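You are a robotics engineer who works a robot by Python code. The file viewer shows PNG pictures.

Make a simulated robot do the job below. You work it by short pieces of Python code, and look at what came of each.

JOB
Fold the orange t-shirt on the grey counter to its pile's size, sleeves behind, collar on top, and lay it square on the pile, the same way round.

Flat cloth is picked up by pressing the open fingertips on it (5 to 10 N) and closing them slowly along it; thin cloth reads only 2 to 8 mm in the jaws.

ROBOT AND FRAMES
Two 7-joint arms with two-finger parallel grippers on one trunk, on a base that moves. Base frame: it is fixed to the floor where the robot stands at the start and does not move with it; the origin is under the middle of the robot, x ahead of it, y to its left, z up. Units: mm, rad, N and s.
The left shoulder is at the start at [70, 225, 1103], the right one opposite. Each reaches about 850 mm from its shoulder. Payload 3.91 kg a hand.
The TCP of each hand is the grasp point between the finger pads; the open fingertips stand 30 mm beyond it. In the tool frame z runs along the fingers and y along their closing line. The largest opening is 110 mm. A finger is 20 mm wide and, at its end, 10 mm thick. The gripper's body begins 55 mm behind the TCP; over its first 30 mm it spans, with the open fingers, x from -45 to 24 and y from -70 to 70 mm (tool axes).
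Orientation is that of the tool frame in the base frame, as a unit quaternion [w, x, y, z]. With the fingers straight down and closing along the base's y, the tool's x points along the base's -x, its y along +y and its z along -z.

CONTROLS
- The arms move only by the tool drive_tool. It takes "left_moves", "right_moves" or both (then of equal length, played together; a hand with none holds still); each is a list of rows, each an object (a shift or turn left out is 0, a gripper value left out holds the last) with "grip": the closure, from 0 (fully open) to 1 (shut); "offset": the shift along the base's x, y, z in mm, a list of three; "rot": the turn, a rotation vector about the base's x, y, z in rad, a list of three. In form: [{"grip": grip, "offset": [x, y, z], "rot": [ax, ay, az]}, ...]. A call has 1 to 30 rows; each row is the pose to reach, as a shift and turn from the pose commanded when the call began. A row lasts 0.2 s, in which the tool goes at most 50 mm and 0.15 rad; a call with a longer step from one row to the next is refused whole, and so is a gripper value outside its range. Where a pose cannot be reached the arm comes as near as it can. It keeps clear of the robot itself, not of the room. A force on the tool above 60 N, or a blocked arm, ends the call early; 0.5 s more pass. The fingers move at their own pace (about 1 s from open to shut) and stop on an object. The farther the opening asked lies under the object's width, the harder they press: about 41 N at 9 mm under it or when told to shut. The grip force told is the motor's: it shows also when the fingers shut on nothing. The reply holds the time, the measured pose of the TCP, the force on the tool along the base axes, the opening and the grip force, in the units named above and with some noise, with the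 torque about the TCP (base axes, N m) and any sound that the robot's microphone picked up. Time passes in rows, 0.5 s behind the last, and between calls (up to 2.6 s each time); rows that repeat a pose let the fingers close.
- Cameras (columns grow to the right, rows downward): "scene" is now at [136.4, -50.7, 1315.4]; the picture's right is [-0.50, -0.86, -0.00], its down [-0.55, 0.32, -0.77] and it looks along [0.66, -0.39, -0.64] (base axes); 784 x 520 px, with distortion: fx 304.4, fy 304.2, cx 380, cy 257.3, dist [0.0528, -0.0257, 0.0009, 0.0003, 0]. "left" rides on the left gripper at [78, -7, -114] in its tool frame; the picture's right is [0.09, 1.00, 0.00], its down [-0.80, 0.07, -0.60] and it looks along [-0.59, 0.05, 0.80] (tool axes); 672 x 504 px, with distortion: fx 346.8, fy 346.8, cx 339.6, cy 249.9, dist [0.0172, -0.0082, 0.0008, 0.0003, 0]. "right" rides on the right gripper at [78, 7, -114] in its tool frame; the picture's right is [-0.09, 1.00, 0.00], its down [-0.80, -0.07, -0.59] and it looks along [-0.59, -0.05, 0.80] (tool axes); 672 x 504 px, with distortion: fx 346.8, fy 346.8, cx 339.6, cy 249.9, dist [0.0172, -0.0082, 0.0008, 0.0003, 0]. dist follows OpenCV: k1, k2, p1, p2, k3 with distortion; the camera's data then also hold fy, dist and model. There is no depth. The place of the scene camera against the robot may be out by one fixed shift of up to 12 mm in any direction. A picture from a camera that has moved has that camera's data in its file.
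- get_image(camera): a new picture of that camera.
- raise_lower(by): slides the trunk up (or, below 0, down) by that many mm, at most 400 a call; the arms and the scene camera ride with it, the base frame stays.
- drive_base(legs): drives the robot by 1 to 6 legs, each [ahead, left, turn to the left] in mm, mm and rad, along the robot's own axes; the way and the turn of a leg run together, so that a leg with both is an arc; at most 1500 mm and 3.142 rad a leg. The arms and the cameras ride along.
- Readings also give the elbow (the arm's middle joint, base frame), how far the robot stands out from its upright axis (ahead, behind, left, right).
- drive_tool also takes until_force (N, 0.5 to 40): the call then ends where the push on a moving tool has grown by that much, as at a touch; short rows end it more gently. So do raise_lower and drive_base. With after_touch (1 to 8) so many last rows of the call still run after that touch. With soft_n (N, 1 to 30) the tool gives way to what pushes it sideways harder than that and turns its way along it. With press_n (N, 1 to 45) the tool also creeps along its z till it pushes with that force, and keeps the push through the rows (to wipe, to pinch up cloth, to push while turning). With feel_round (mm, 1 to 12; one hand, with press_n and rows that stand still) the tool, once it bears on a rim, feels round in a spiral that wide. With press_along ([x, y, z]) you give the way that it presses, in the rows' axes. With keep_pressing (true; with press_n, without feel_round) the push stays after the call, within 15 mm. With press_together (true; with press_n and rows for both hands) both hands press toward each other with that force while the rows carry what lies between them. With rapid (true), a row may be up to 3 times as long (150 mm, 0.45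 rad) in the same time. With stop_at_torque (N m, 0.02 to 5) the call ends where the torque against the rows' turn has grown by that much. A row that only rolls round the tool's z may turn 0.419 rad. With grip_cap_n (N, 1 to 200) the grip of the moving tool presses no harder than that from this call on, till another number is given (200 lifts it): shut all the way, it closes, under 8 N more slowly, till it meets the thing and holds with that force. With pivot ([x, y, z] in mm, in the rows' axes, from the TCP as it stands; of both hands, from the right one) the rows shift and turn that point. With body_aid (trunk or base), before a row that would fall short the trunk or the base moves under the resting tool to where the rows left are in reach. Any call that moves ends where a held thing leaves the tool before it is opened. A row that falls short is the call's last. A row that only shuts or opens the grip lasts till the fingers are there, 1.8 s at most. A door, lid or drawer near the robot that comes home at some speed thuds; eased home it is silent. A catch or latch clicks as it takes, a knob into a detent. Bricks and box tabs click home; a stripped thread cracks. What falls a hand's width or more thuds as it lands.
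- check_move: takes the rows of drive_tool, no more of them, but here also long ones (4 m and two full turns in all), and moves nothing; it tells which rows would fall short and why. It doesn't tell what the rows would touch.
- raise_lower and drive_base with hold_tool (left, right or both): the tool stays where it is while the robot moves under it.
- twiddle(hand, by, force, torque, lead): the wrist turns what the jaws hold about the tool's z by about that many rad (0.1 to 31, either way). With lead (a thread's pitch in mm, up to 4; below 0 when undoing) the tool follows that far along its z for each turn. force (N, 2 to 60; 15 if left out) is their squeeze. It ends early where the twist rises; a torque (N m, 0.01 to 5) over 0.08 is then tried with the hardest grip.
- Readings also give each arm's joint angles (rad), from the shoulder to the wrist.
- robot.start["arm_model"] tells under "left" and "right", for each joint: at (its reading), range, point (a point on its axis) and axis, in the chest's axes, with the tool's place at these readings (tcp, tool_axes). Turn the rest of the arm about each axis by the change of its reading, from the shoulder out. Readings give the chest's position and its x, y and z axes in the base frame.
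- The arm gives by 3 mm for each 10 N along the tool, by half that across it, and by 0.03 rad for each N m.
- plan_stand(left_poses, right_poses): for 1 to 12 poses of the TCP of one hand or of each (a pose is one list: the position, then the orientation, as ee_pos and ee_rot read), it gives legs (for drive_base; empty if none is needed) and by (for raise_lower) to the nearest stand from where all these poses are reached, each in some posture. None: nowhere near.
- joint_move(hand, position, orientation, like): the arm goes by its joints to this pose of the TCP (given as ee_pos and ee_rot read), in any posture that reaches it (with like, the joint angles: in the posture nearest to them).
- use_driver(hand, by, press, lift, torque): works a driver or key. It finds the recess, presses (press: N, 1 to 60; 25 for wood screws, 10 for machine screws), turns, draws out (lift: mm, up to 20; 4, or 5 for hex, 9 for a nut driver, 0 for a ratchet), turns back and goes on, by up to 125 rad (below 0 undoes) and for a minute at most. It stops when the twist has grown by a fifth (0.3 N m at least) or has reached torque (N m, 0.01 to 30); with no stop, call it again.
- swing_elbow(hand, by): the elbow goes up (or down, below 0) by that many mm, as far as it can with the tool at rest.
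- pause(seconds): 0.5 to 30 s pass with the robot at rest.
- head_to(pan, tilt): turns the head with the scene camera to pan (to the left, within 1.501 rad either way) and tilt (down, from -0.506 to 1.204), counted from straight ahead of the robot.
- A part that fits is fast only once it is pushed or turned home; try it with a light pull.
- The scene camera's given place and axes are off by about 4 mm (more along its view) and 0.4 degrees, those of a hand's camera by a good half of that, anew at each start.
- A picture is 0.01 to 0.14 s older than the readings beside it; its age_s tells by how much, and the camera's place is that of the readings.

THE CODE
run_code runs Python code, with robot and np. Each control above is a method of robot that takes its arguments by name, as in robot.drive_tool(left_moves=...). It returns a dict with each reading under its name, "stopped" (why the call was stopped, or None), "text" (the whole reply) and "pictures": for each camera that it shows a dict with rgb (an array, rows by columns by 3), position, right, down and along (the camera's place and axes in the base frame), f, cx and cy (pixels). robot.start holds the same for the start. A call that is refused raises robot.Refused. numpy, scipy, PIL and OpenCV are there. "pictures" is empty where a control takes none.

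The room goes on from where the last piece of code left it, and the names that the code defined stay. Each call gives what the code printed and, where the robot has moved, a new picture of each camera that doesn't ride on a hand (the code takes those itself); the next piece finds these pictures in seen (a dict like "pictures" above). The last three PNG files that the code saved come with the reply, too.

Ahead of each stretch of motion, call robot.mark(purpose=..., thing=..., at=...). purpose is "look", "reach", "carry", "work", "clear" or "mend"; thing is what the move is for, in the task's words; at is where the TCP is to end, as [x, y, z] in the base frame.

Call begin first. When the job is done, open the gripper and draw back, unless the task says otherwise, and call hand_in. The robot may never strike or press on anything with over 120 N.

Request:
begin()

```text
The code runs in /workdir/runs/start0.
clock: 0.0
left_ee_pos: [371.8, -52.5, 1068.7]
left_ee_rot: [-0.001, 0.0, 1.0, 0.0]
left_wrist_force: [0.0, 0.0, 0.0]
left_torque: [0.0, 0.0, 0.0]
left_width: 109.9
left_grasp_force: 0.0
left_joint angles: [2.805, 0.023, -2.129, 1.801, -0.667, 1.08, -2.765]
left_elbow: [179.0, 215.0, 1383.0]
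right_ee_pos: [377.3, -515.6, 1120.5]
right_ee_rot: [0.002, 0.001, 1.0, 0.001]
right_wrist_force: [0.0, 0.0, 0.0]
right_torque: [0.0, 0.0, 0.0]
right_width: 109.9
right_grasp_force: 0.0
right_joint angles: [-0.031, 2.56, -0.15, 1.496, -1.464, 1.0, 1.496]
right_elbow: [98.0, -392.0, 1351.0]
trunk travel left (down, up): [-598.0, 342.0]
robot x, y, heading: [-0.0, -2.8, -0.001]
stands out: [420.0, 260.0, 290.0, 590.0]
chest position: [3.2, -2.3, 1102.4]
chest axes: [[1.0, 0.0, -0.0029], [0.0, 1.0, 0.0021], [0.0029, -0.0021, 1.0]]
head pan, tilt: [-0.525, 0.691]
at 0 s; pictures: scene
```

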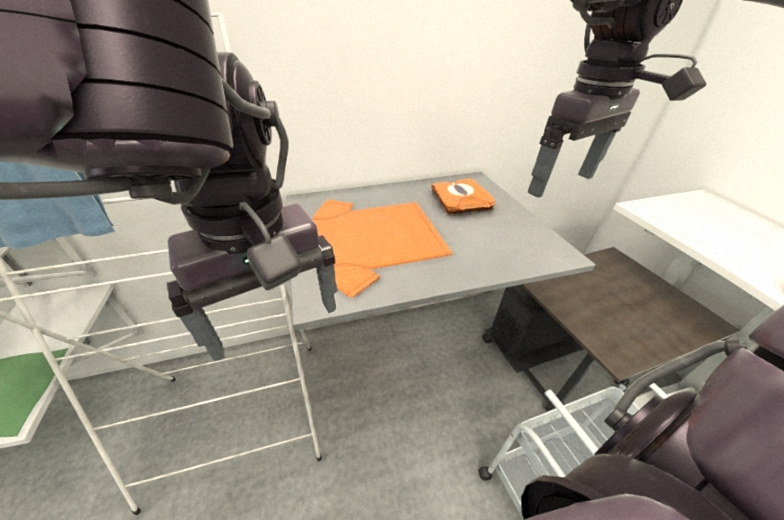

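```python
from PIL import Image
import cv2, json
print(robot.start.keys())
print({k:v for k,v in robot.start.items() if k not in('pictures','text')})
P={}
for c in ['scene','left','right']:
    r=robot.get_image(camera=c)
    p=r['pictures'][c]; P[c]=p
    print(c,{k:v for k,v in p.items() if k!='rgb'})
    im=Image.fromarray(p['rgb'])
    im=im.resize((im.width*2,im.height*2),Image.LANCZOS)
    im.save(f'{c}.png')
```

```text
dict_keys(['stopped', 'text', 'clock', 'left_ee_pos', 'left_ee_rot', 'left_wrist_force', 'left_torque', 'left_width', 'left_grasp_force', 'left_joint angles', 'left_elbow', 'right_ee_pos', 'right_ee_rot', 'right_wrist_force', 'right_torque', 'right_width', 'right_grasp_force', 'right_joint angles', 'right_elbow', 'trunk travel left (down, up)', 'robot x, y, heading', 'stands out', 'chest position', 'chest axes', 'head pan, tilt', 'pictures', 'arm_model'])
{'stopped': None, 'clock': 0.0, 'left_ee_pos': [371.8, -52.5, 1068.7], 'left_ee_rot': [-0.001, 0.0, 1.0, 0.0], 'left_wrist_force': [0.0, 0.0, 0.0], 'left_torque': [0.0, 0.0, 0.0], 'left_width': 109.9, 'left_grasp_force': 0.0, 'left_joint angles': [2.805, 0.023, -2.129, 1.801, -0.667, 1.08, -2.765], 'left_elbow': [179.0, 215.0, 1383.0], 'right_ee_pos': [377.3, -515.6, 1120.5], 'right_ee_rot': [0.002, 0.001, 1.0, 0.001], 'right_wrist_force': [0.0, 0.0, 0.0], 'right_torque': [0.0, 0.0, 0.0], 'right_width': 109.9, 'right_grasp_force': 0.0, 'right_joint angles': [-0.031, 2.56, -0.15, 1.496, -1.464, 1.0, 1.496], 'right_elbow': [98.0, -392.0, 1351.0], 'trunk travel left (down, up)': [-598.0, 342.0], 'robot x, y, heading': [-0.0, -2.8, -0.001], 'stands out': [420.0, 260.0, 290.0, 590.0], 'chest position': [3.2, -2.3, 1102.4], 'chest axes': [[1.0, 0.0, -0.0029], [0.0, 1.0, 0.0021], [0.0029, -0.0021, 1.0]],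 'head pan, tilt': [-0.525, 0.691], 'arm_model': {'left': {'at': [2.80527, 0.02234, -2.12878, 1.80118, -0.66637, 1.07966, -2.76513], 'range': [[-1.15192, 2.96706], [-0.40143, 2.56563], [-2.56563, 2.56563], [0.03491, 2.51327], [-1.46608, 1.46608], [-2.00713, 2.00713], [-3.00197, 3.00197]], 'point': [[66.8, 157.3, 0.1], [66.8, 227.3, -0.1], [96.3, 229.5, 84.9], [175.1, 217.6, 280.2], [303.0, -22.8, 193.8], [364.7, -47.3, 158.8], [365.0, -47.5, 103.8]], 'axis': [[0.0, -1.0, 0.0021], [-0.9449, 0.0007, 0.3272], [-0.3271, -0.0242, -0.9447], [0.7977, 0.5288, -0.2898], [-0.4342, 0.1701, -0.8846], [0.3684, 0.9297, -0.002], [-0.0048, 0.0041, 1.0]], 'slides': [False, False, False, False, False, False, False], 'tcp': [365.6, -48.1, -31.2], 'tool_axes': [[-1.0, 0.0007, -0.0048], [0.0007, 1.0, -0.0041], [0.0048, -0.0041, -1.0]]}, 'right': {'at': [-0.03142, 2.56075, -0.15062, 1.49627, -1.46363, 1.0006, 1.49557], 'range': [[-1.15192, 2.96706], [-0.40143, 2.56563], [-2.56563, 2.56563], [0.03491, 2.51327], [-1.46608, 1.46608], [-2.00713, 2.00713], [-3.00197, 3.00197]], 'point': [[66.8, -152.7, 0.7], [66.8, -222.7, 0.8], [69.0, -272.0, 76.2], [93.7, -389.4, 249.7], [373.4, -447.4, 252.9], [369.0, -510.5, 212.5], [369.5, -510.6, 157.5]], 'axis': [[0.0, -1.0, 0.0021], [-0.9996, 0.0001, 0.0286], [0.0239, -0.5471, 0.8367], [0.1656, 0.8276, 0.5364], [-0.0495, -0.5362, 0.8426], [0.997, -0.0766, 0.0099], [0.0097, -0.0025, -0.9999]], 'slides': [False, False, False, False, False, False, False], 'tcp': [370.8, -510.9, 22.5], 'tool_axes': [[-1.0, 0.0015, -0.0097], [0.0015, 1.0, -0.0024], [0.0097, -0.0025, -0.9999]]}}}
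scene {'position': array([ 136.4,  -50.7, 1315.4]), 'right': array([-5.021e-01, -8.648e-01, -3.000e-04]), 'down': array([-0.553 ,  0.3214, -0.7687]), 'along': array([ 0.6649, -0.3858, -0.6396]), 'f': 304.4, 'cx': 380.0, 'cy': 257.3, 'fy': 304.2, 'dist': array([ 0.0528, -0.0257,  0.0009,  0.0003,  0.    ]), 'model': 'radial', 'age_s': 0.028}
left {'position': array([ 294.9,  -59.5, 1182.5]), 'right': array([-8.640e-02,  9.963e-01, -9.000e-04]), 'down': array([0.8021, 0.0701, 0.593 ]), 'along': array([ 0.5909,  0.0504, -0.8052]), 'f': 346.8, 'cx': 339.6, 'cy': 249.9, 'fy': 346.8, 'dist': array([ 0.0172, -0.0082,  0.0008,  0.0003,  0.    ]), 'model': 'radial', 'age_s': 0.029}
right {'position': array([ 299.3, -508.9, 1235. ]), 'right': array([9.050e-02, 9.959e-01, 7.000e-04]), 'down': array([ 0.7988, -0.073 ,  0.597 ]), 'along': array([ 0.5947, -0.0535, -0.8022]), 'f': 346.8, 'cx': 339.6, 'cy': 249.9, 'fy': 346.8, 'dist': array([ 0.0172, -0.0082,  0.0008,  0.0003,  0.    ]), 'model': 'radial', 'age_s': 0.041}
at 0 s; pictures: scene.png, left.png, right.png
```

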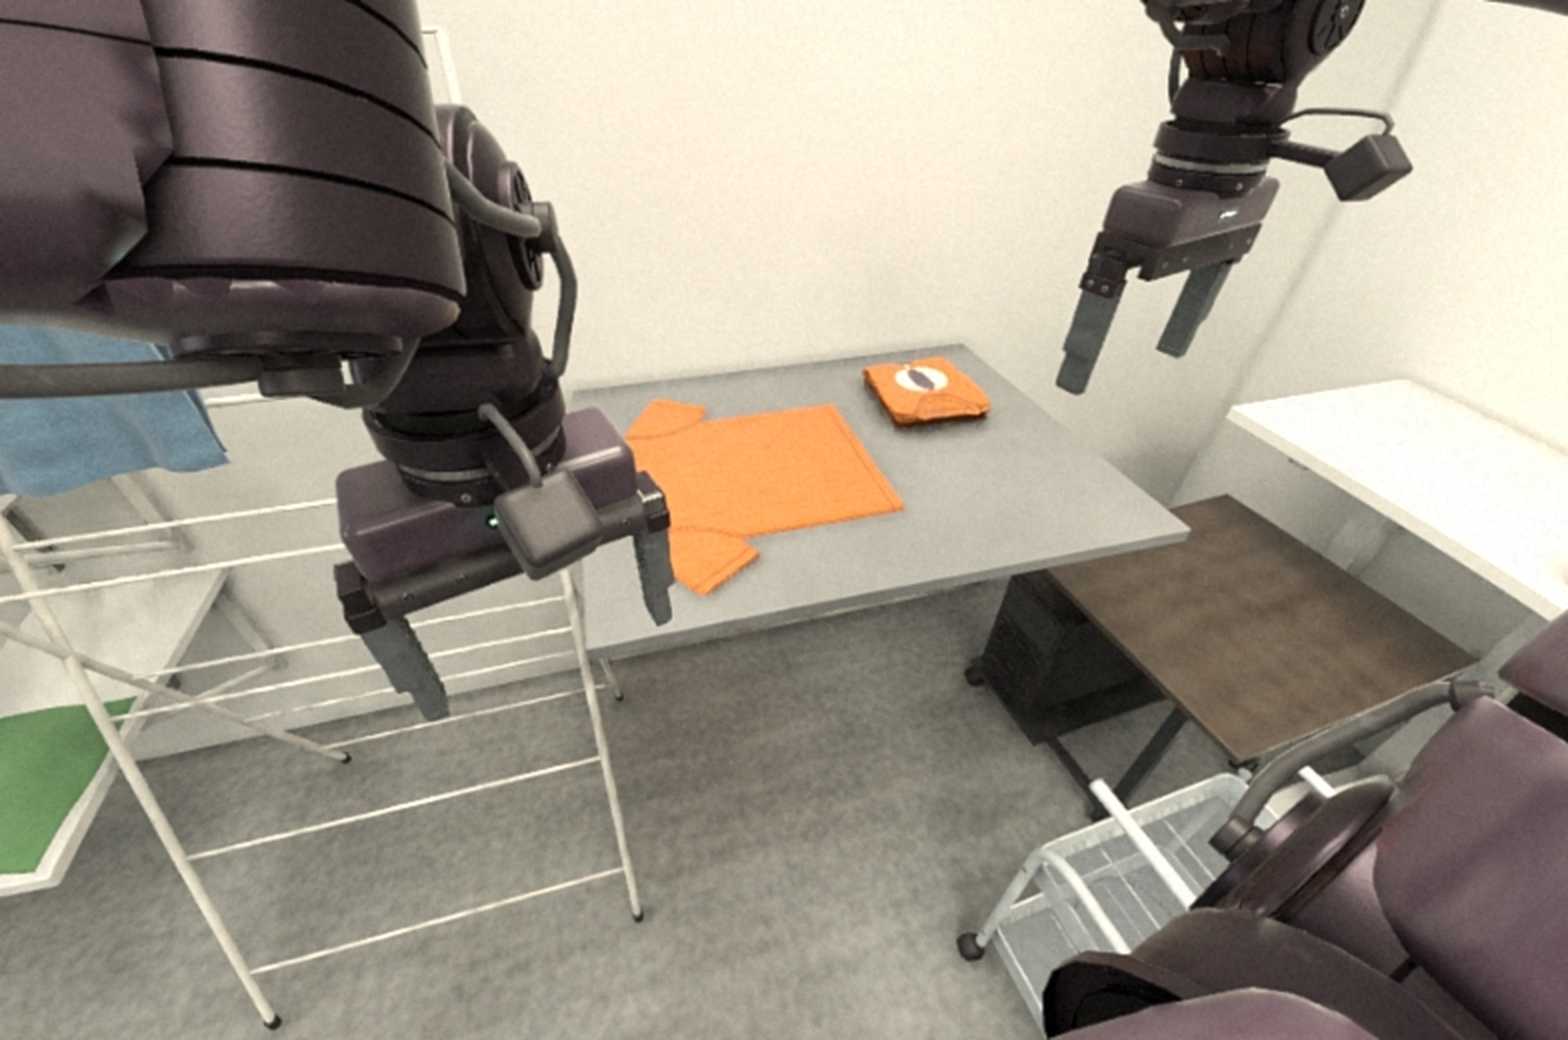

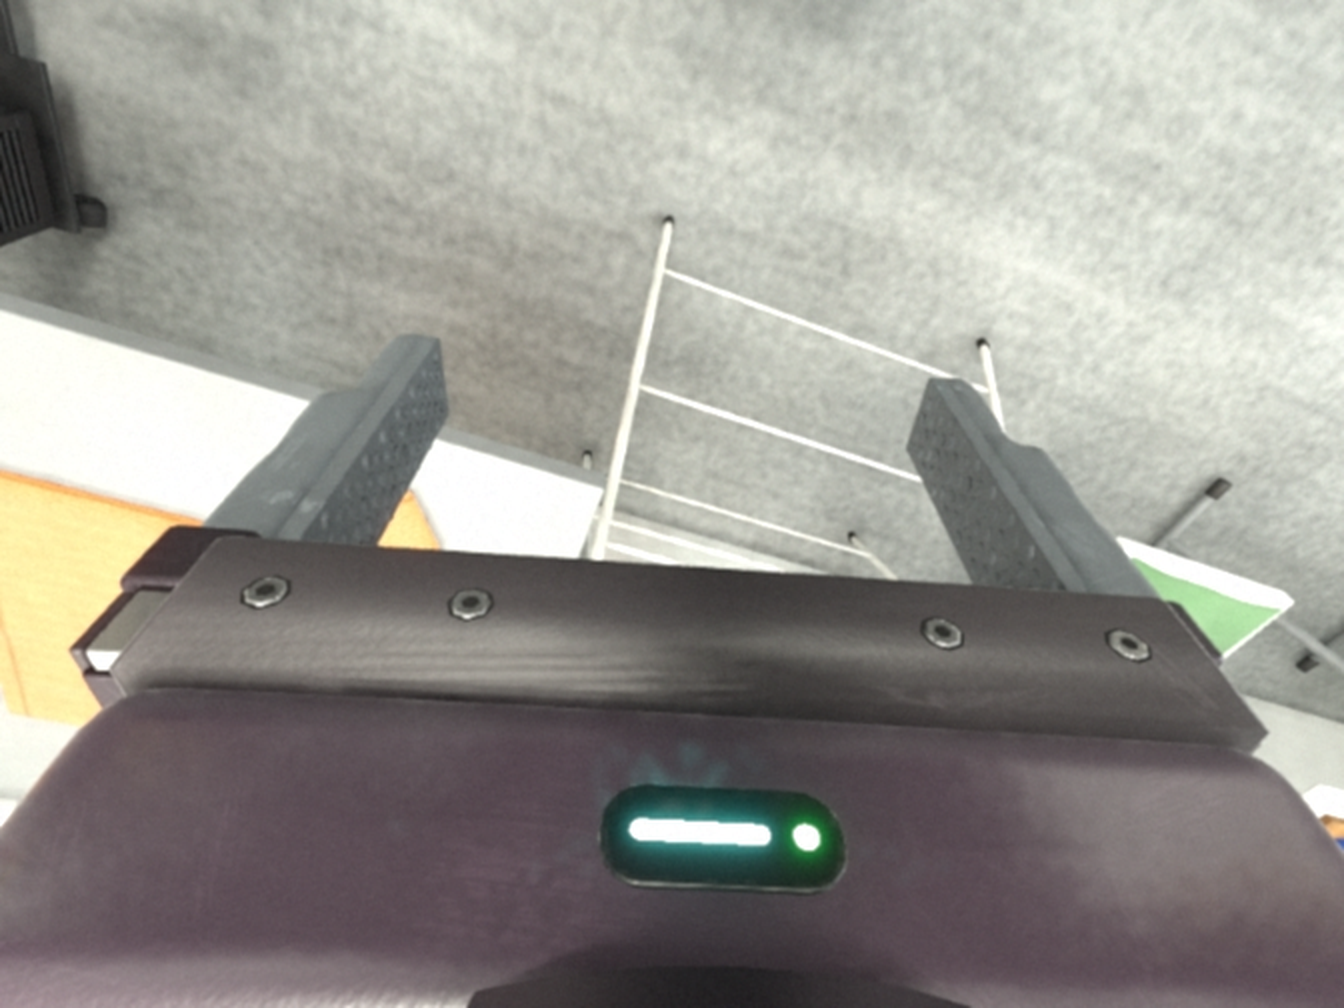

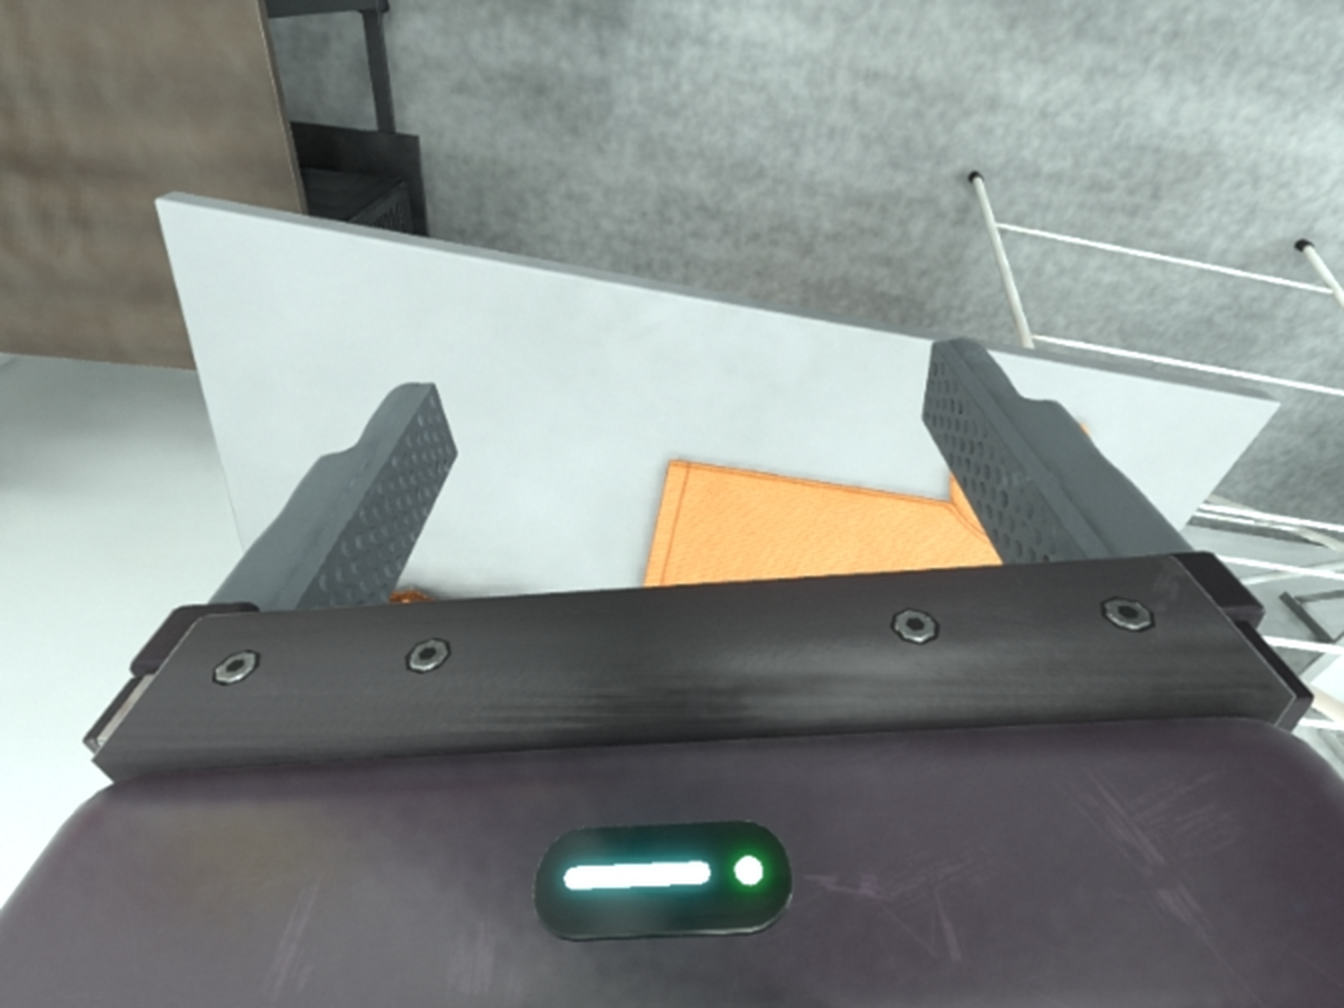

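```python
from scipy.spatial.transform import Rotation as Rot
def KD(p):
    return np.array([[p['f'],0,p['cx']],[0,p.get('fy',p['f']),p['cy']],[0,0,1.]]),np.array(p.get('dist',np.zeros(5)),float)
def Rm(p):
    return np.array([p['right'],p['down'],p['along']],float)
def ray(p,uv):
    K,D=KD(p)
    n=cv2.undistortPointsIter(np.array(uv,float).reshape(1,1,2),K,D,None,None,(3,100,1e-9)).ravel()
    d=Rm(p).T@np.array([n[0],n[1],1]);return np.array(p['position'],float),d/np.linalg.norm(d)
def onz(p,uv,z):
    o,d=ray(p,uv);return o+d*(z-o[2])/d[2]
def tri(obs):
    A=np.zeros((3,3));b=np.zeros(3);L=[]
    for p,uv in obs:
        o,d=ray(p,uv);M=np.eye(3)-np.outer(d,d);A+=M;b+=M@o;L.append((o,M))
    x=np.linalg.solve(A,b);return x,[round(float(np.linalg.norm(M@(x-o))),1) for o,M in L]
def proj(p,X):
    K,D=KD(p);X=np.array(X,float).reshape(-1,3);c=(X-p['position'])@Rm(p).T
    return cv2.projectPoints(c,np.zeros(3),np.zeros(3),K,D)[0].reshape(-1,2)
def crop(p,x0,y0,x1,y1,s,fn):
    Image.fromarray(p['rgb'][y0:y1,x0:x1]).resize(((x1-x0)*s,(y1-y0)*s),Image.BICUBIC).save(fn)
np.set_printoptions(precision=1,suppress=True)
h=lambda u,v:((u-0.5)/2,(v-0.5)/2)
print('table near right',tri([(P['scene'],h(1190,529)),(P['right'],h(156,201))]))
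print('hem',tri([(P['scene'],h(903,509)),(P['right'],h(670,460))]))
print('table near left',tri([(P['left'],h(603,489)),(P['right'],h(1279,403))]))
print('armpit',tri([(P['scene'],h(745,538)),(P['right'],h(948,500))]))
print('rack foot',tri([(P['scene'],h(639,917)),(P['right'],h(975,177)),(P['left'],h(668,219))]))
crop(P['scene'],290,160,520,320,6,'a.png')
```

```text
table near right (array([ 378. , -829.5,  792.5]), [1.9, 1.9])
hem (array([ 593.9, -542.1,  789. ]), [2.6, 2.6])
table near left (array([588.8, -89.8, 776.3]), [0.9, 0.9])
armpit (array([ 648.5, -325.7,  792.1]), [1.5, 1.5])
rack foot (array([593.4, -57.3,  25.7]), [3.8, 0.8, 4.3])
at 0 s; pictures: a.png
```

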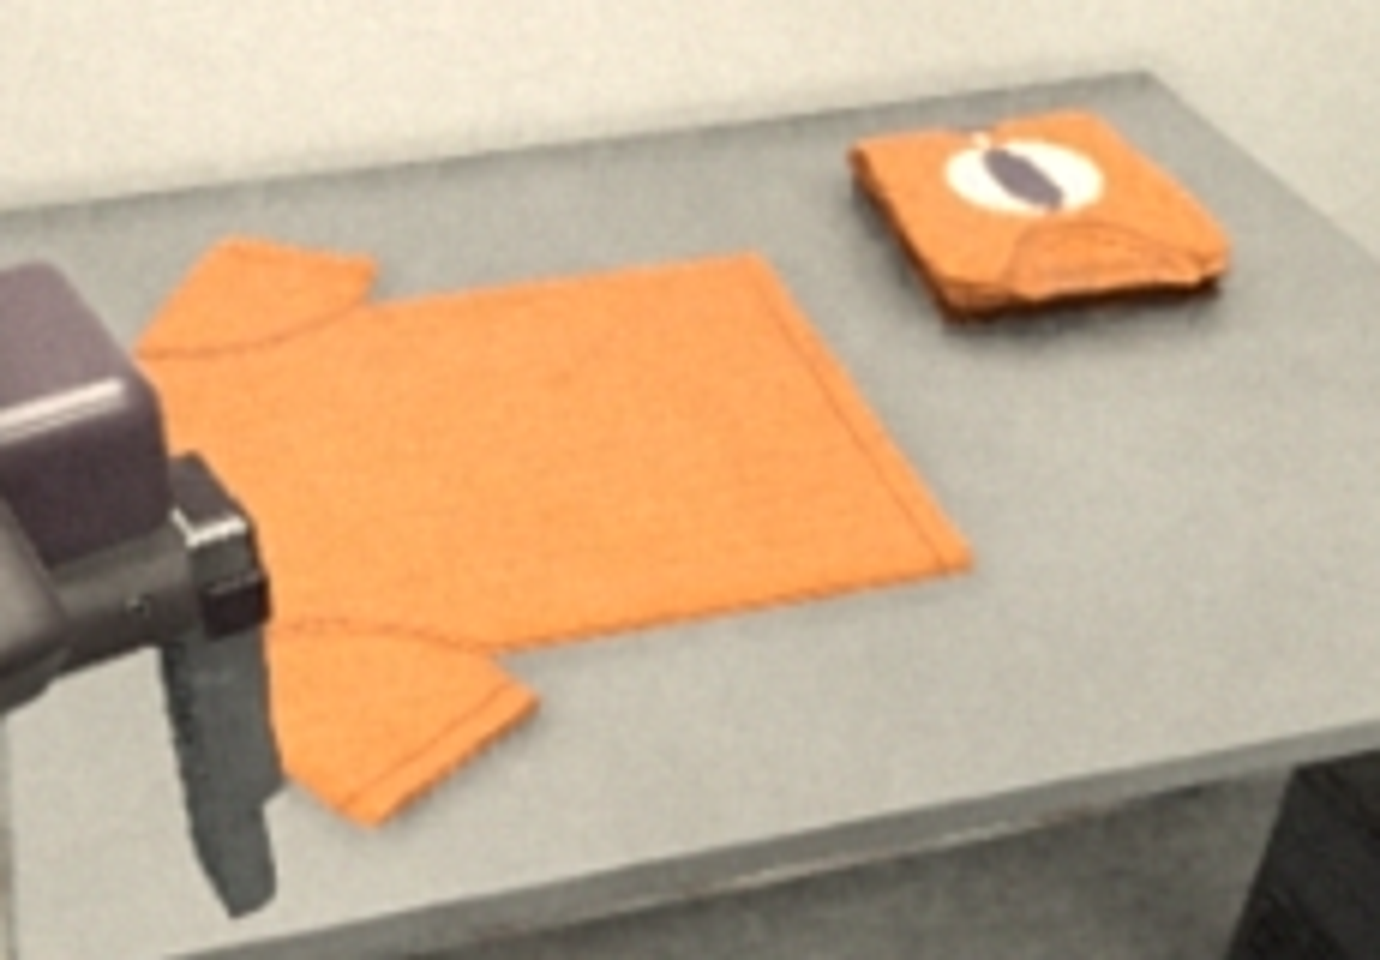

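```python
def ortho(p,z,x0,x1,y0,y1,s,fn=None,yaw=0,org=(0,0),grid=50):
    # image: up = +x(frame), left = +y(frame)
    H=int((x1-x0)*s);W=int((y1-y0)*s)
    X,Y=np.meshgrid(x1-np.arange(H)/s,y1-np.arange(W)/s,indexing='ij')
    c,sn=np.cos(yaw),np.sin(yaw)
    Wd=np.stack([org[0]+c*X-sn*Y,org[1]+sn*X+c*Y,np.full_like(X,z)],-1).reshape(-1,3)
    C=(Wd-p['position'])@Rm(p).T
    K,D=KD(p)
    x=C[:,0]/C[:,2];y=C[:,1]/C[:,2];r2=x*x+y*y
    k=1+D[0]*r2+D[1]*r2*r2
    u=K[0,0]*(x*k+2*D[2]*x*y+D[3]*(r2+2*x*x))+K[0,2];v=K[1,1]*(y*k+D[2]*(r2+2*y*y)+2*D[3]*x*y)+K[1,2]
    bad=(C[:,2]<=0)|(r2>2.6);u[bad]=-10
    im=cv2.remap(p['rgb'],u.reshape(H,W).astype('f4'),v.reshape(H,W).astype('f4'),cv2.INTER_CUBIC)
    raw=im.copy()
    if grid:
        ov=im.copy()
        for gx in range(int(np.ceil(x0/grid))*grid,int(x1),grid):
            r=int(round((x1-gx)*s));cv2.line(ov,(0,r),(W,r),(0,0,255),1)
        for gy in range(int(np.ceil(y0/grid))*grid,int(y1),grid):
            r=int(round((y1-gy)*s));cv2.line(ov,(r,0),(r,H),(0,0,255),1)
        im=cv2.addWeighted(im,.75,ov,.25,0)
        for gx in range(int(np.ceil(x0/grid))*grid,int(x1),grid):
            cv2.putText(im,str(gx),(2,int((x1-gx)*s)-2),0,.45,(0,0,200),1)
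        for gy in range(int(np.ceil(y0/grid))*grid,int(y1),grid):
            cv2.putText(im,str(gy),(int((y1-gy)*s)+2,12),0,.4,(0,0,200),1)
    if fn: Image.fromarray(im).save(fn)
    return raw
ortho(P['scene'],788,200,1300,-1200,200,1,'a.png',grid=100)
ortho(P['scene'],0,-400,1500,-1600,900,.6,'b.png',grid=200)
S=P['scene']
for n,uv in dict(nr=h(1190,529),fr=h(962,344),nl=h(588,650),fl=h(572,393)).items(): print(n,onz(S,uv,788))
for n,uv in dict(cartwheel=h(970,955),rackfoot=h(639,917),rf2=h(273,1025),pc=h(972,685),pc2=h(1040,743),tableleg=h(1097,815)).items(): print(n,onz(S,uv,0))
```

```text
nr [ 381.7 -835.2  788. ]
fr [ 948.1 -992.3  788. ]
nl [582.8 -97.4 788. ]
fl [1145.3 -250.1  788. ]
cartwheel [ 254.5 -550.9    0. ]
rackfoot [605.2 -60.4   0. ]
rf2 [765.9 521.9   0. ]
pc [ 660.4 -968.3    0. ]
pc2 [ 470.3 -988.7    0. ]
tableleg [ 301.6 -960.3   -0. ]
at 0 s; pictures: a.png, b.png
```

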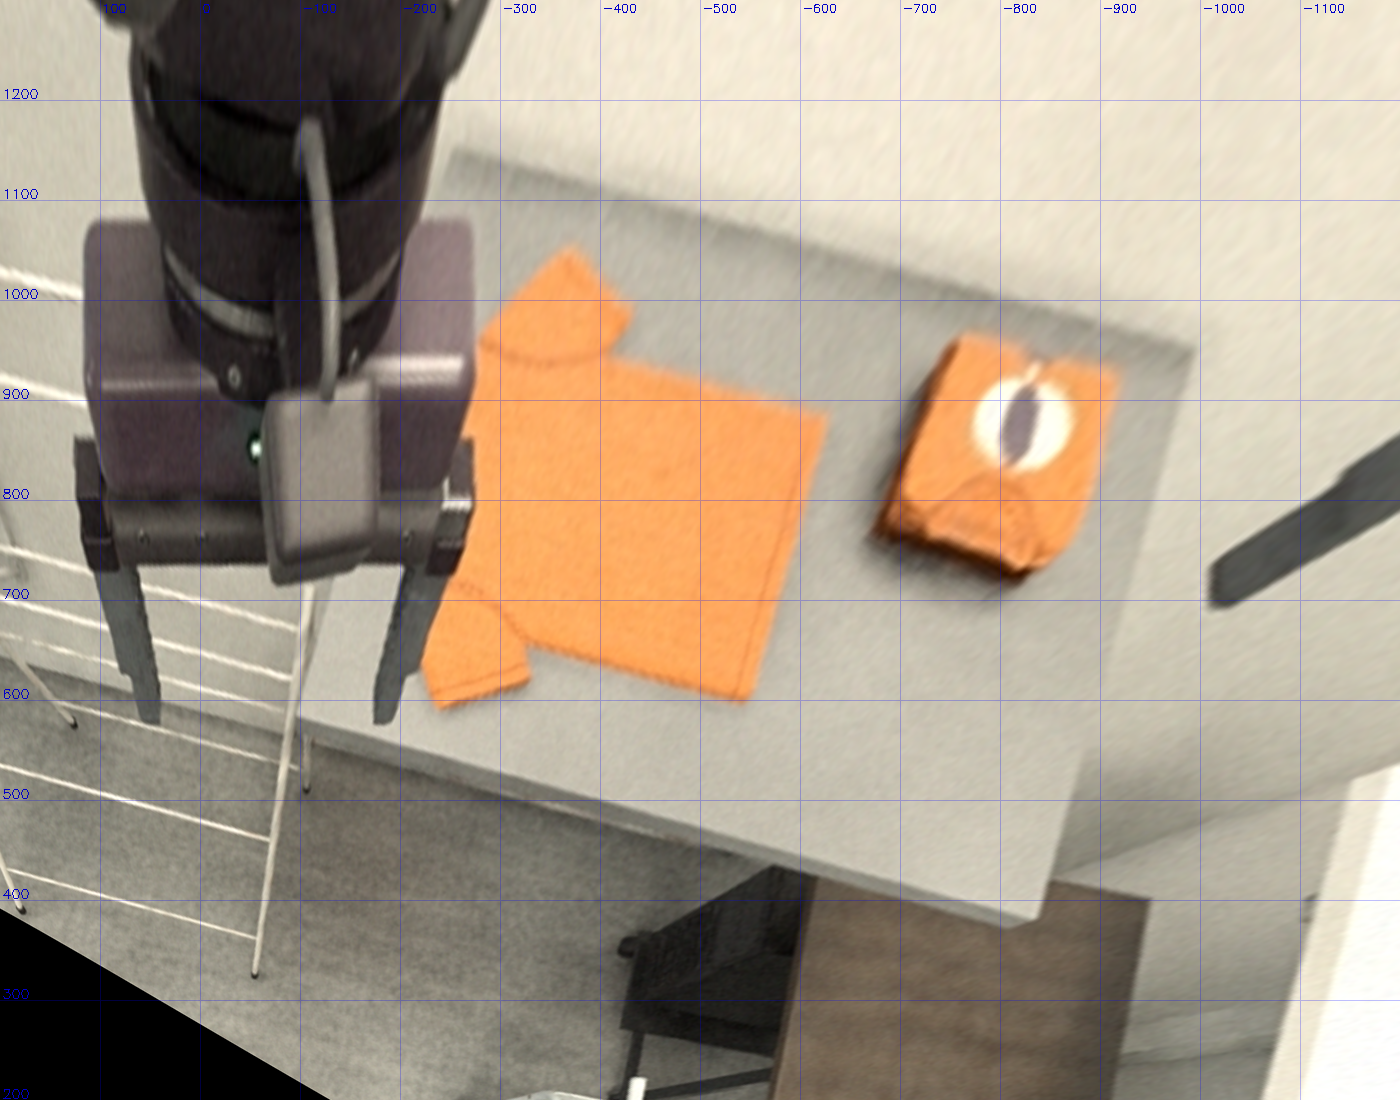

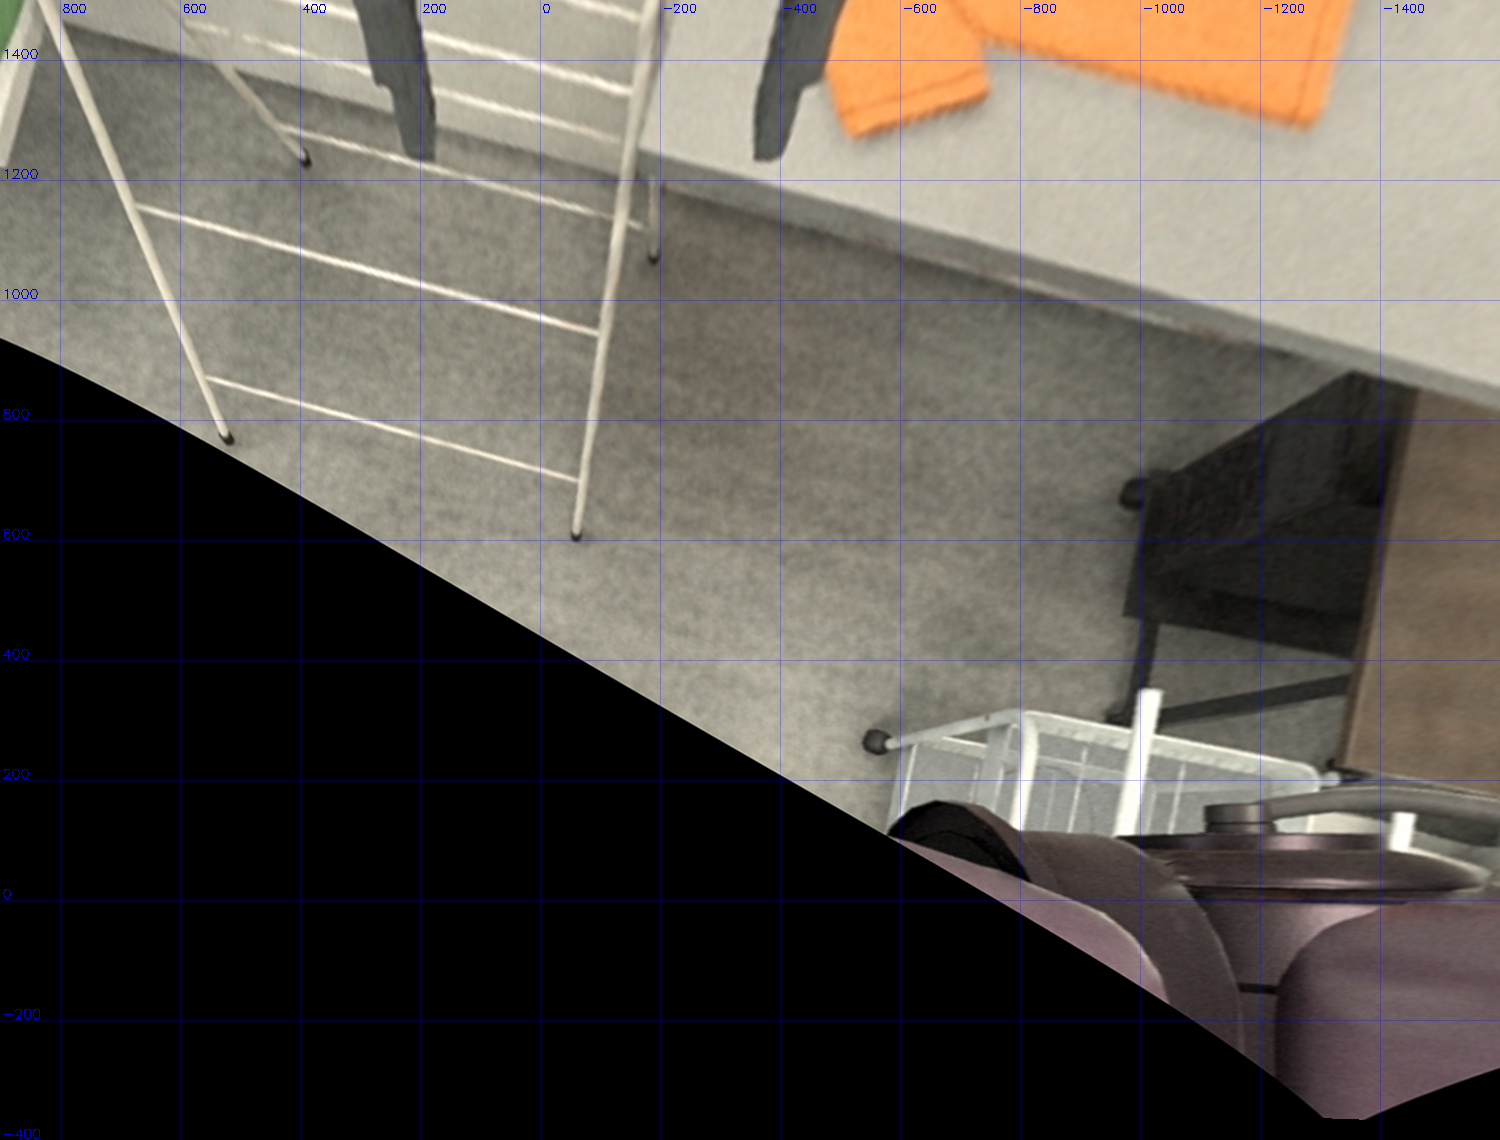

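```python
S0=P['scene']; R0=P['right']; L0=P['left']
robot.mark(purpose='look',thing='floor before the grey counter',at=robot.start['right_ee_pos'])
r=robot.head_to(pan=-0.27,tilt=1.15)
print(r['text'])
S1=r['pictures']['scene'] if r['pictures'] else robot.get_image(camera='scene')['pictures']['scene']
print({k:v for k,v in S1.items() if k!='rgb'})
Image.fromarray(S1['rgb']).resize((1568,1040),Image.LANCZOS).save('a.png')
```

```text
clock: 1.3
left_ee_pos: [372.0, -52.4, 1068.5]
left_ee_rot: [-0.001, 0.0, 1.0, 0.001]
left_wrist_force: [0.4, -0.4, 0.1]
left_torque: [0.03, 0.12, 0.01]
left_width: 109.9
left_grasp_force: 0.0
left_joint angles: [2.805, 0.021, -2.129, 1.799, -0.667, 1.08, -2.766]
left_elbow: [179.0, 214.0, 1382.0]
right_ee_pos: [377.7, -515.7, 1120.4]
right_ee_rot: [0.002, 0.001, 1.0, 0.001]
right_wrist_force: [-1.1, 0.6, 0.7]
right_torque: [-0.12, -0.15, 0.05]
right_width: 109.9
right_grasp_force: 0.1
right_joint angles: [-0.035, 2.562, -0.15, 1.494, -1.464, 1.002, 1.494]
right_elbow: [98.0, -392.0, 1351.0]
trunk travel left (down, up): [-598.0, 342.0]
robot x, y, heading: [-0.0, -2.8, -0.001]
stands out: [420.0, 260.0, 290.0, 590.0]
chest position: [3.2, -2.3, 1102.4]
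chest axes: [[1.0, 0.0, -0.0029], [0.0, 1.0, 0.0021], [0.0029, -0.0021, 1.0]]
head pan, tilt: [-0.269, 1.152]
{'position': array([ 116.3,  -19.9, 1277.9]), 'right': array([-0.3, -1. , -0. ]), 'down': array([-0.9,  0.2, -0.4]), 'along': array([ 0.4, -0.1, -0.9]), 'f': 304.4, 'cx': 380.0, 'cy': 257.3, 'fy': 304.2, 'dist': array([ 0.1, -0. ,  0. ,  0. ,  0. ]), 'model': 'radial', 'age_s': 0.035}
at 1 s; pictures: scene, a.png
```

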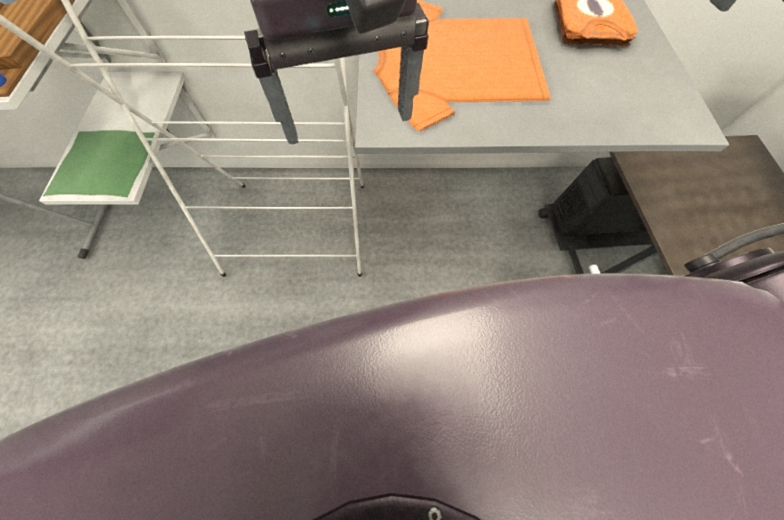

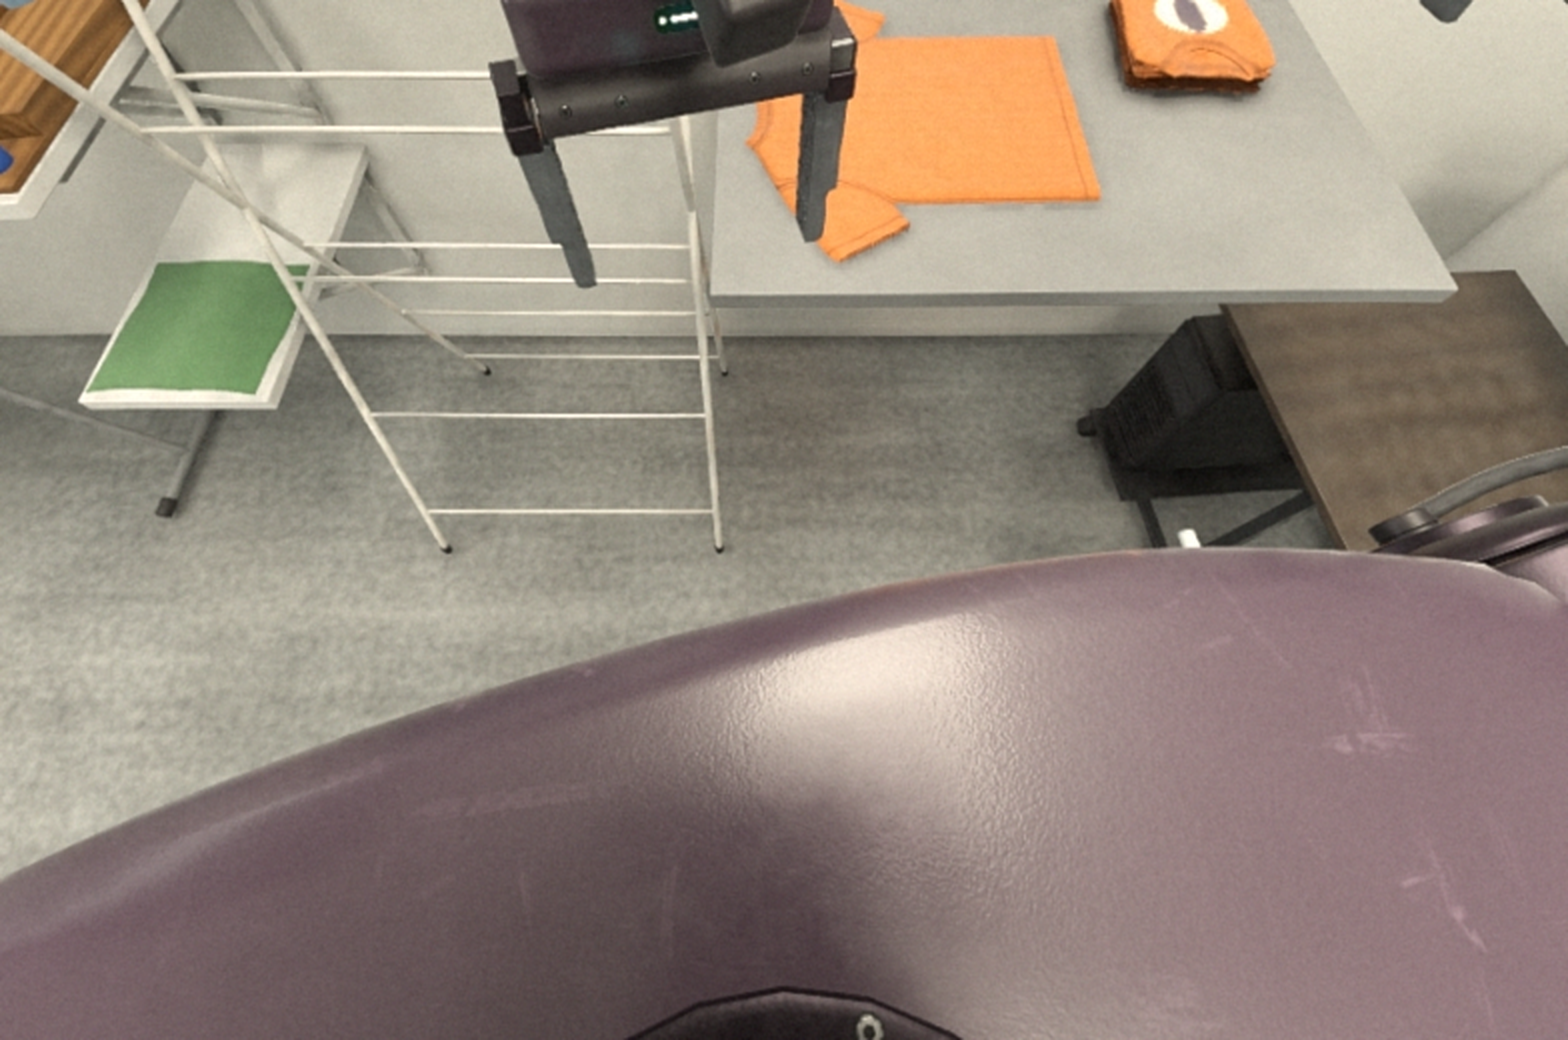

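```python
np.set_printoptions(precision=2,suppress=True)
for n,uv in dict(nl=h(711,295),nr=h(1456,288),rf=h(719,550),rf2=h(447,550),rf3=h(725,373),rf4=h(487,372)).items(): print(n,onz(S1,uv,788 if n[0]=='n' else 5))
YAW=-0.268; ORG=np.array([583.,-97.])
U=np.array([np.cos(YAW),np.sin(YAW),0]);V=np.array([-np.sin(YAW),np.cos(YAW),0])
def toT(X): X=np.array(X,float);d=X-np.array([*ORG,0]);return np.array([d@U,d@V,X[2]])
def toB(t): return np.array([*ORG,0])+t[0]*U+t[1]*V+np.array([0,0,t[2]])
def onv(p,uv,v):
    o,d=ray(p,uv);t=(v-toT(o)[1])/(d@V);return toT(o+t*d)
for uv in [(719,550),(447,550),(725,373),(487,372)]: print(toT(onz(S1,h(*uv),5)))
print('left frame')
for uv in [(447,550),(430,512),(370,415),(302,279),(250,215),(175,77),(140,130),(305,246),(130,0),(0,35)]: print(uv,onv(S1,h(*uv),640))
for uv in [(273,1025),(187,857),(68,655),(0,500),(15,547),(30,595),(0,625)]: print('S0',uv,onv(S0,h(*uv),640))
print('right frame')
for uv in [(440,30),(455,95),(639,917),(583,660),(565,575)]: print('S0',uv,onv(S0,h(*uv),40))
print('towel', onv(S0,h(228,462),200),onv(S0,h(228,462),400))
print(toT([0,-3,0]))
print(toT(onz(S0,h(970,948),20)))
for z in (400,450,600,700):
  print(z,[toT(onz(S0,h(*uv),z)) for uv in [(1035,850),(1097,785),(1240,775),(1200,905),(1305,772)]])
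print('brown',tri([(S0,h(1240,765)),(R0,h(262,0))]))
crop(S0,460,340,760,520,5,'a.png')
```

```text
nl [580.56 -94.05 788.  ]
nr [ 381.52 -830.5   788.  ]
rf [602.   -56.47   5.  ]
rf2 [762.9  520.58   5.  ]
rf3 [1064.55 -186.49    5.  ]
rf4 [1224.37  391.52    5.  ]
[ 7.59 44.11  5.  ]
[  9.94 643.17   5.  ]
[488.05  41.22   5.  ]
[489.12 640.91   5.  ]
left frame
(447, 550) [  7.74 640.    10.83]
(430, 512) [ 56.21 640.   106.79]
(370, 415) [134.29 640.   351.31]
(302, 279) [234.48 640.   566.32]
(250, 215) [242.87 640.   672.06]
(175, 77) [299.82 640.   817.72]
(140, 130) [202.46 640.   819.84]
(305, 246) [285.1  640.   581.35]
(130, 0) [319.41 640.   891.16]
(0, 35) [150.02 640.   957.3 ]
S0 (273, 1025) [  9.15 640.     9.59]
S0 (187, 857) [142.14 640.   346.85]
S0 (68, 655) [251.06 640.   682.13]
S0 (0, 500) [334.47 640.   865.98]
S0 (15, 547) [305.4  640.   817.33]
S0 (30, 595) [274.41 640.   767.04]
S0 (0, 625) [221.66 640.   772.16]
right frame
S0 (440, 30) [ 444.26   40.   1288.73]
S0 (455, 95) [ 426.36   40.   1234.29]
S0 (639, 917) [ 7.11 40.   13.25]
S0 (583, 660) [178.8   40.   554.58]
S0 (565, 575) [231.11  40.   685.16]
towel [   7.74  200.   1060.68] [337.15 400.   874.49]
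[-587.08  -63.74    0.  ]
[-191.08 -523.14   20.  ]
400 [array([-184.55, -538.13,  400.  ]), array([-126.4 , -683.34,  400.  ]), array([-165.53, -903.57,  400.  ]), array([-296.21, -706.2 ,  400.  ]), array([ -186.08, -1003.26,   400.  ])]
450 [array([-198.66, -512.75,  450.  ]), array([-143.68, -650.04,  450.  ]), array([-180.68, -858.24,  450.  ]), array([-304.23, -671.64,  450.  ]), array([-200.1 , -952.48,  450.  ])]
600 [array([-241.  , -436.64,  600.  ]), array([-195.55, -550.13,  600.  ]), array([-226.13, -722.24,  600.  ]), array([-328.26, -567.99,  600.  ]), array([-242.19, -800.14,  600.  ])]
700 [array([-269.22, -385.89,  700.  ]), array([-230.13, -483.52,  700.  ]), array([-256.43, -631.58,  700.  ]), array([-344.29, -498.88,  700.  ]), array([-270.25, -698.59,  700.  ])]
brown (array([ 234.99, -919.53,  409.15]), [43.7, 43.7])
at 1 s; pictures: a.png
```

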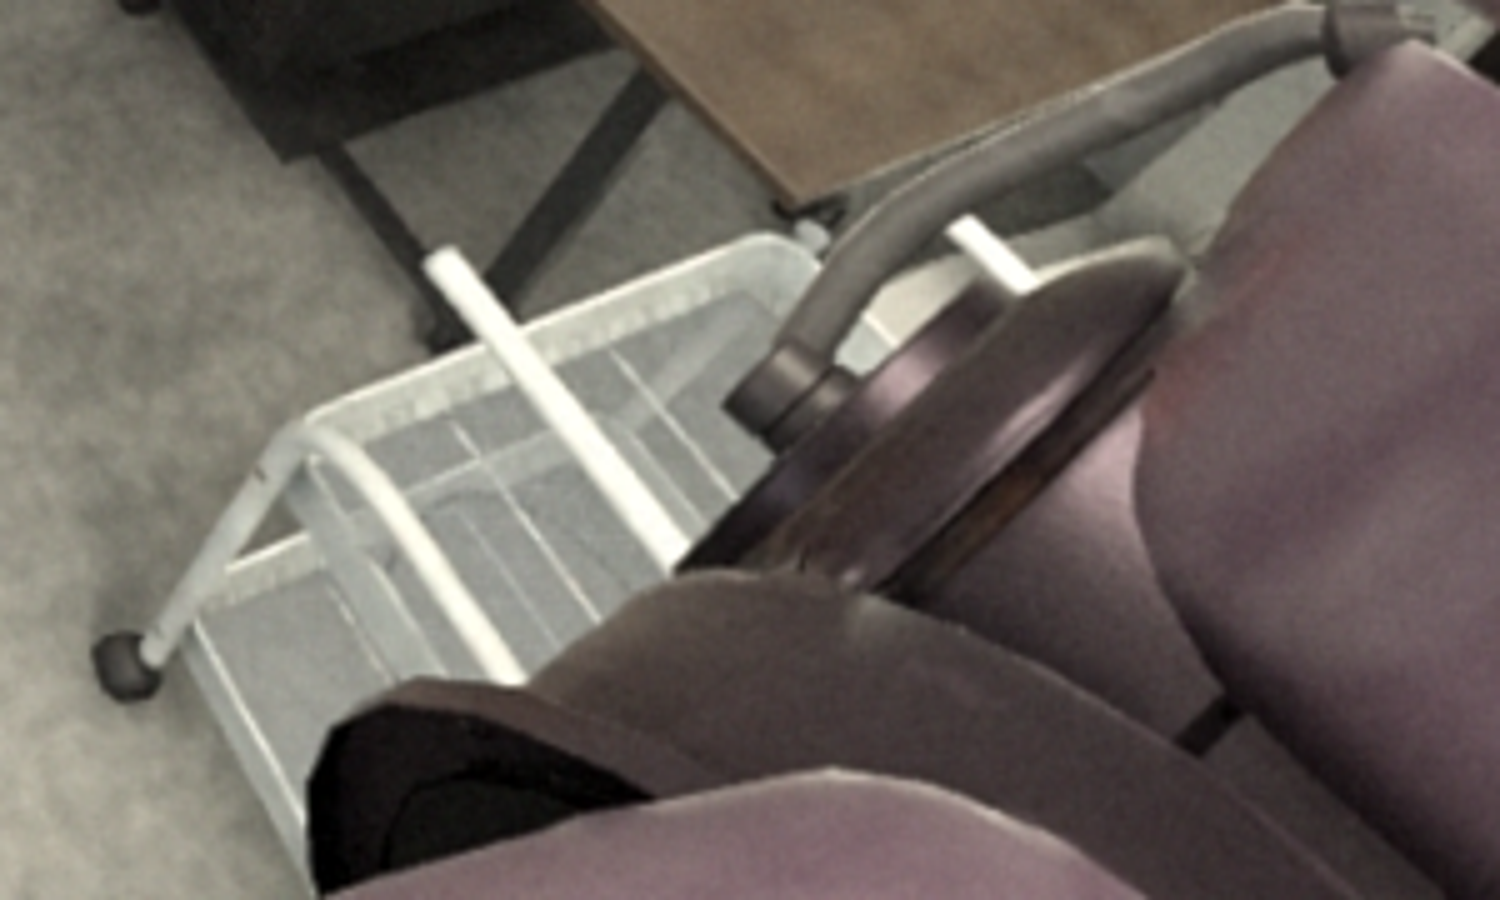

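```python
from scipy.optimize import least_squares
AM=robot.start['arm_model']
def fk(hand,q):
    m=AM[hand];R=np.eye(3);t=np.zeros(3);pts=[]
    for i in range(7):
        a=np.array(m['axis'][i]);a=a/np.linalg.norm(a);p=np.array(m['point'][i])
        pts.append(R@p+t)
        Ri=Rot.from_rotvec(a*(q[i]-m['at'][i])).as_matrix()
        t=t+R@(p-Ri@p);R=R@Ri
    return R@np.array(m['tcp'])+t,R@np.array(m['tool_axes']).T,np.array(pts)
for hnd in ['left','right']:
    x,Rr,pts=fk(hnd,np.zeros(7));print(hnd,x,Rr,pts,sep='\n')
def q2R(q): return Rot.from_quat([q[1],q[2],q[3],q[0]]).as_matrix()
def R2q(R): q=Rot.from_matrix(R).as_quat();return [float(q[3]),float(q[0]),float(q[1]),float(q[2])]
RD=np.diag([-1.,1,-1])
def Rz(a): return Rot.from_rotvec([0,0,a]).as_matrix()
def RT(yaw,tu=0,tv=0):
    # tool orientation in the counter frame: yaw about z, then tilts about counter u and v axes
    return Rot.from_rotvec([tu,tv,0]).as_matrix()@Rz(yaw)@RD
def pose(t,R): return [float(a) for a in toB(t)]+R2q(Rz(YAW)@R)
print(robot.check_move(left_moves=[{'offset':[50,0,-100],'rot':[0,0,1.57]}])['text'])
res=robot.plan_stand(left_poses=[pose([70,-150,818],RT(0)),pose([500,-150,818],RT(0))],right_poses=[pose([140,-410,818],RT(0)),pose([420,-410,818],RT(0)),pose([480,-680,870],RT(0))])
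print(res)
```

```text
left
[  69.21  225.39 -850.01]
[[-1. -0.  0.]
 [-0.  1. -0.]
 [-0. -0. -1.]]
[[  66.8   157.3     0.1 ]
 [  66.78  227.3     0.  ]
 [  66.99  227.12  -90.  ]
 [  87.62  226.68 -299.92]
 [  68.48  226.09 -584.96]
 [  68.71  225.9  -660.01]
 [  68.85  225.74 -715.01]]
right
[  69.29 -224.37 -849.34]
[[-1.  0.  0.]
 [ 0.  1. -0.]
 [-0. -0. -1.]]
[[  66.8  -152.7     0.7 ]
 [  66.8  -222.7     0.8 ]
 [  67.1  -222.88  -89.31]
 [  87.66 -223.28 -299.25]
 [  68.54 -223.87 -584.27]
 [  68.74 -224.07 -659.33]
 [  68.93 -224.14 -714.33]]
every row is in reach
{'stopped': None, 'text': 'legs: [[525.0, -375.0, 0.0], [0.0, 0.0, -0.262]]\nby: 200.0', 'legs': [[525.0, -375.0, 0.0], [0.0, 0.0, -0.262]], 'by': 200.0, 'pictures': {}}
at 1 s; pictures: scene
```

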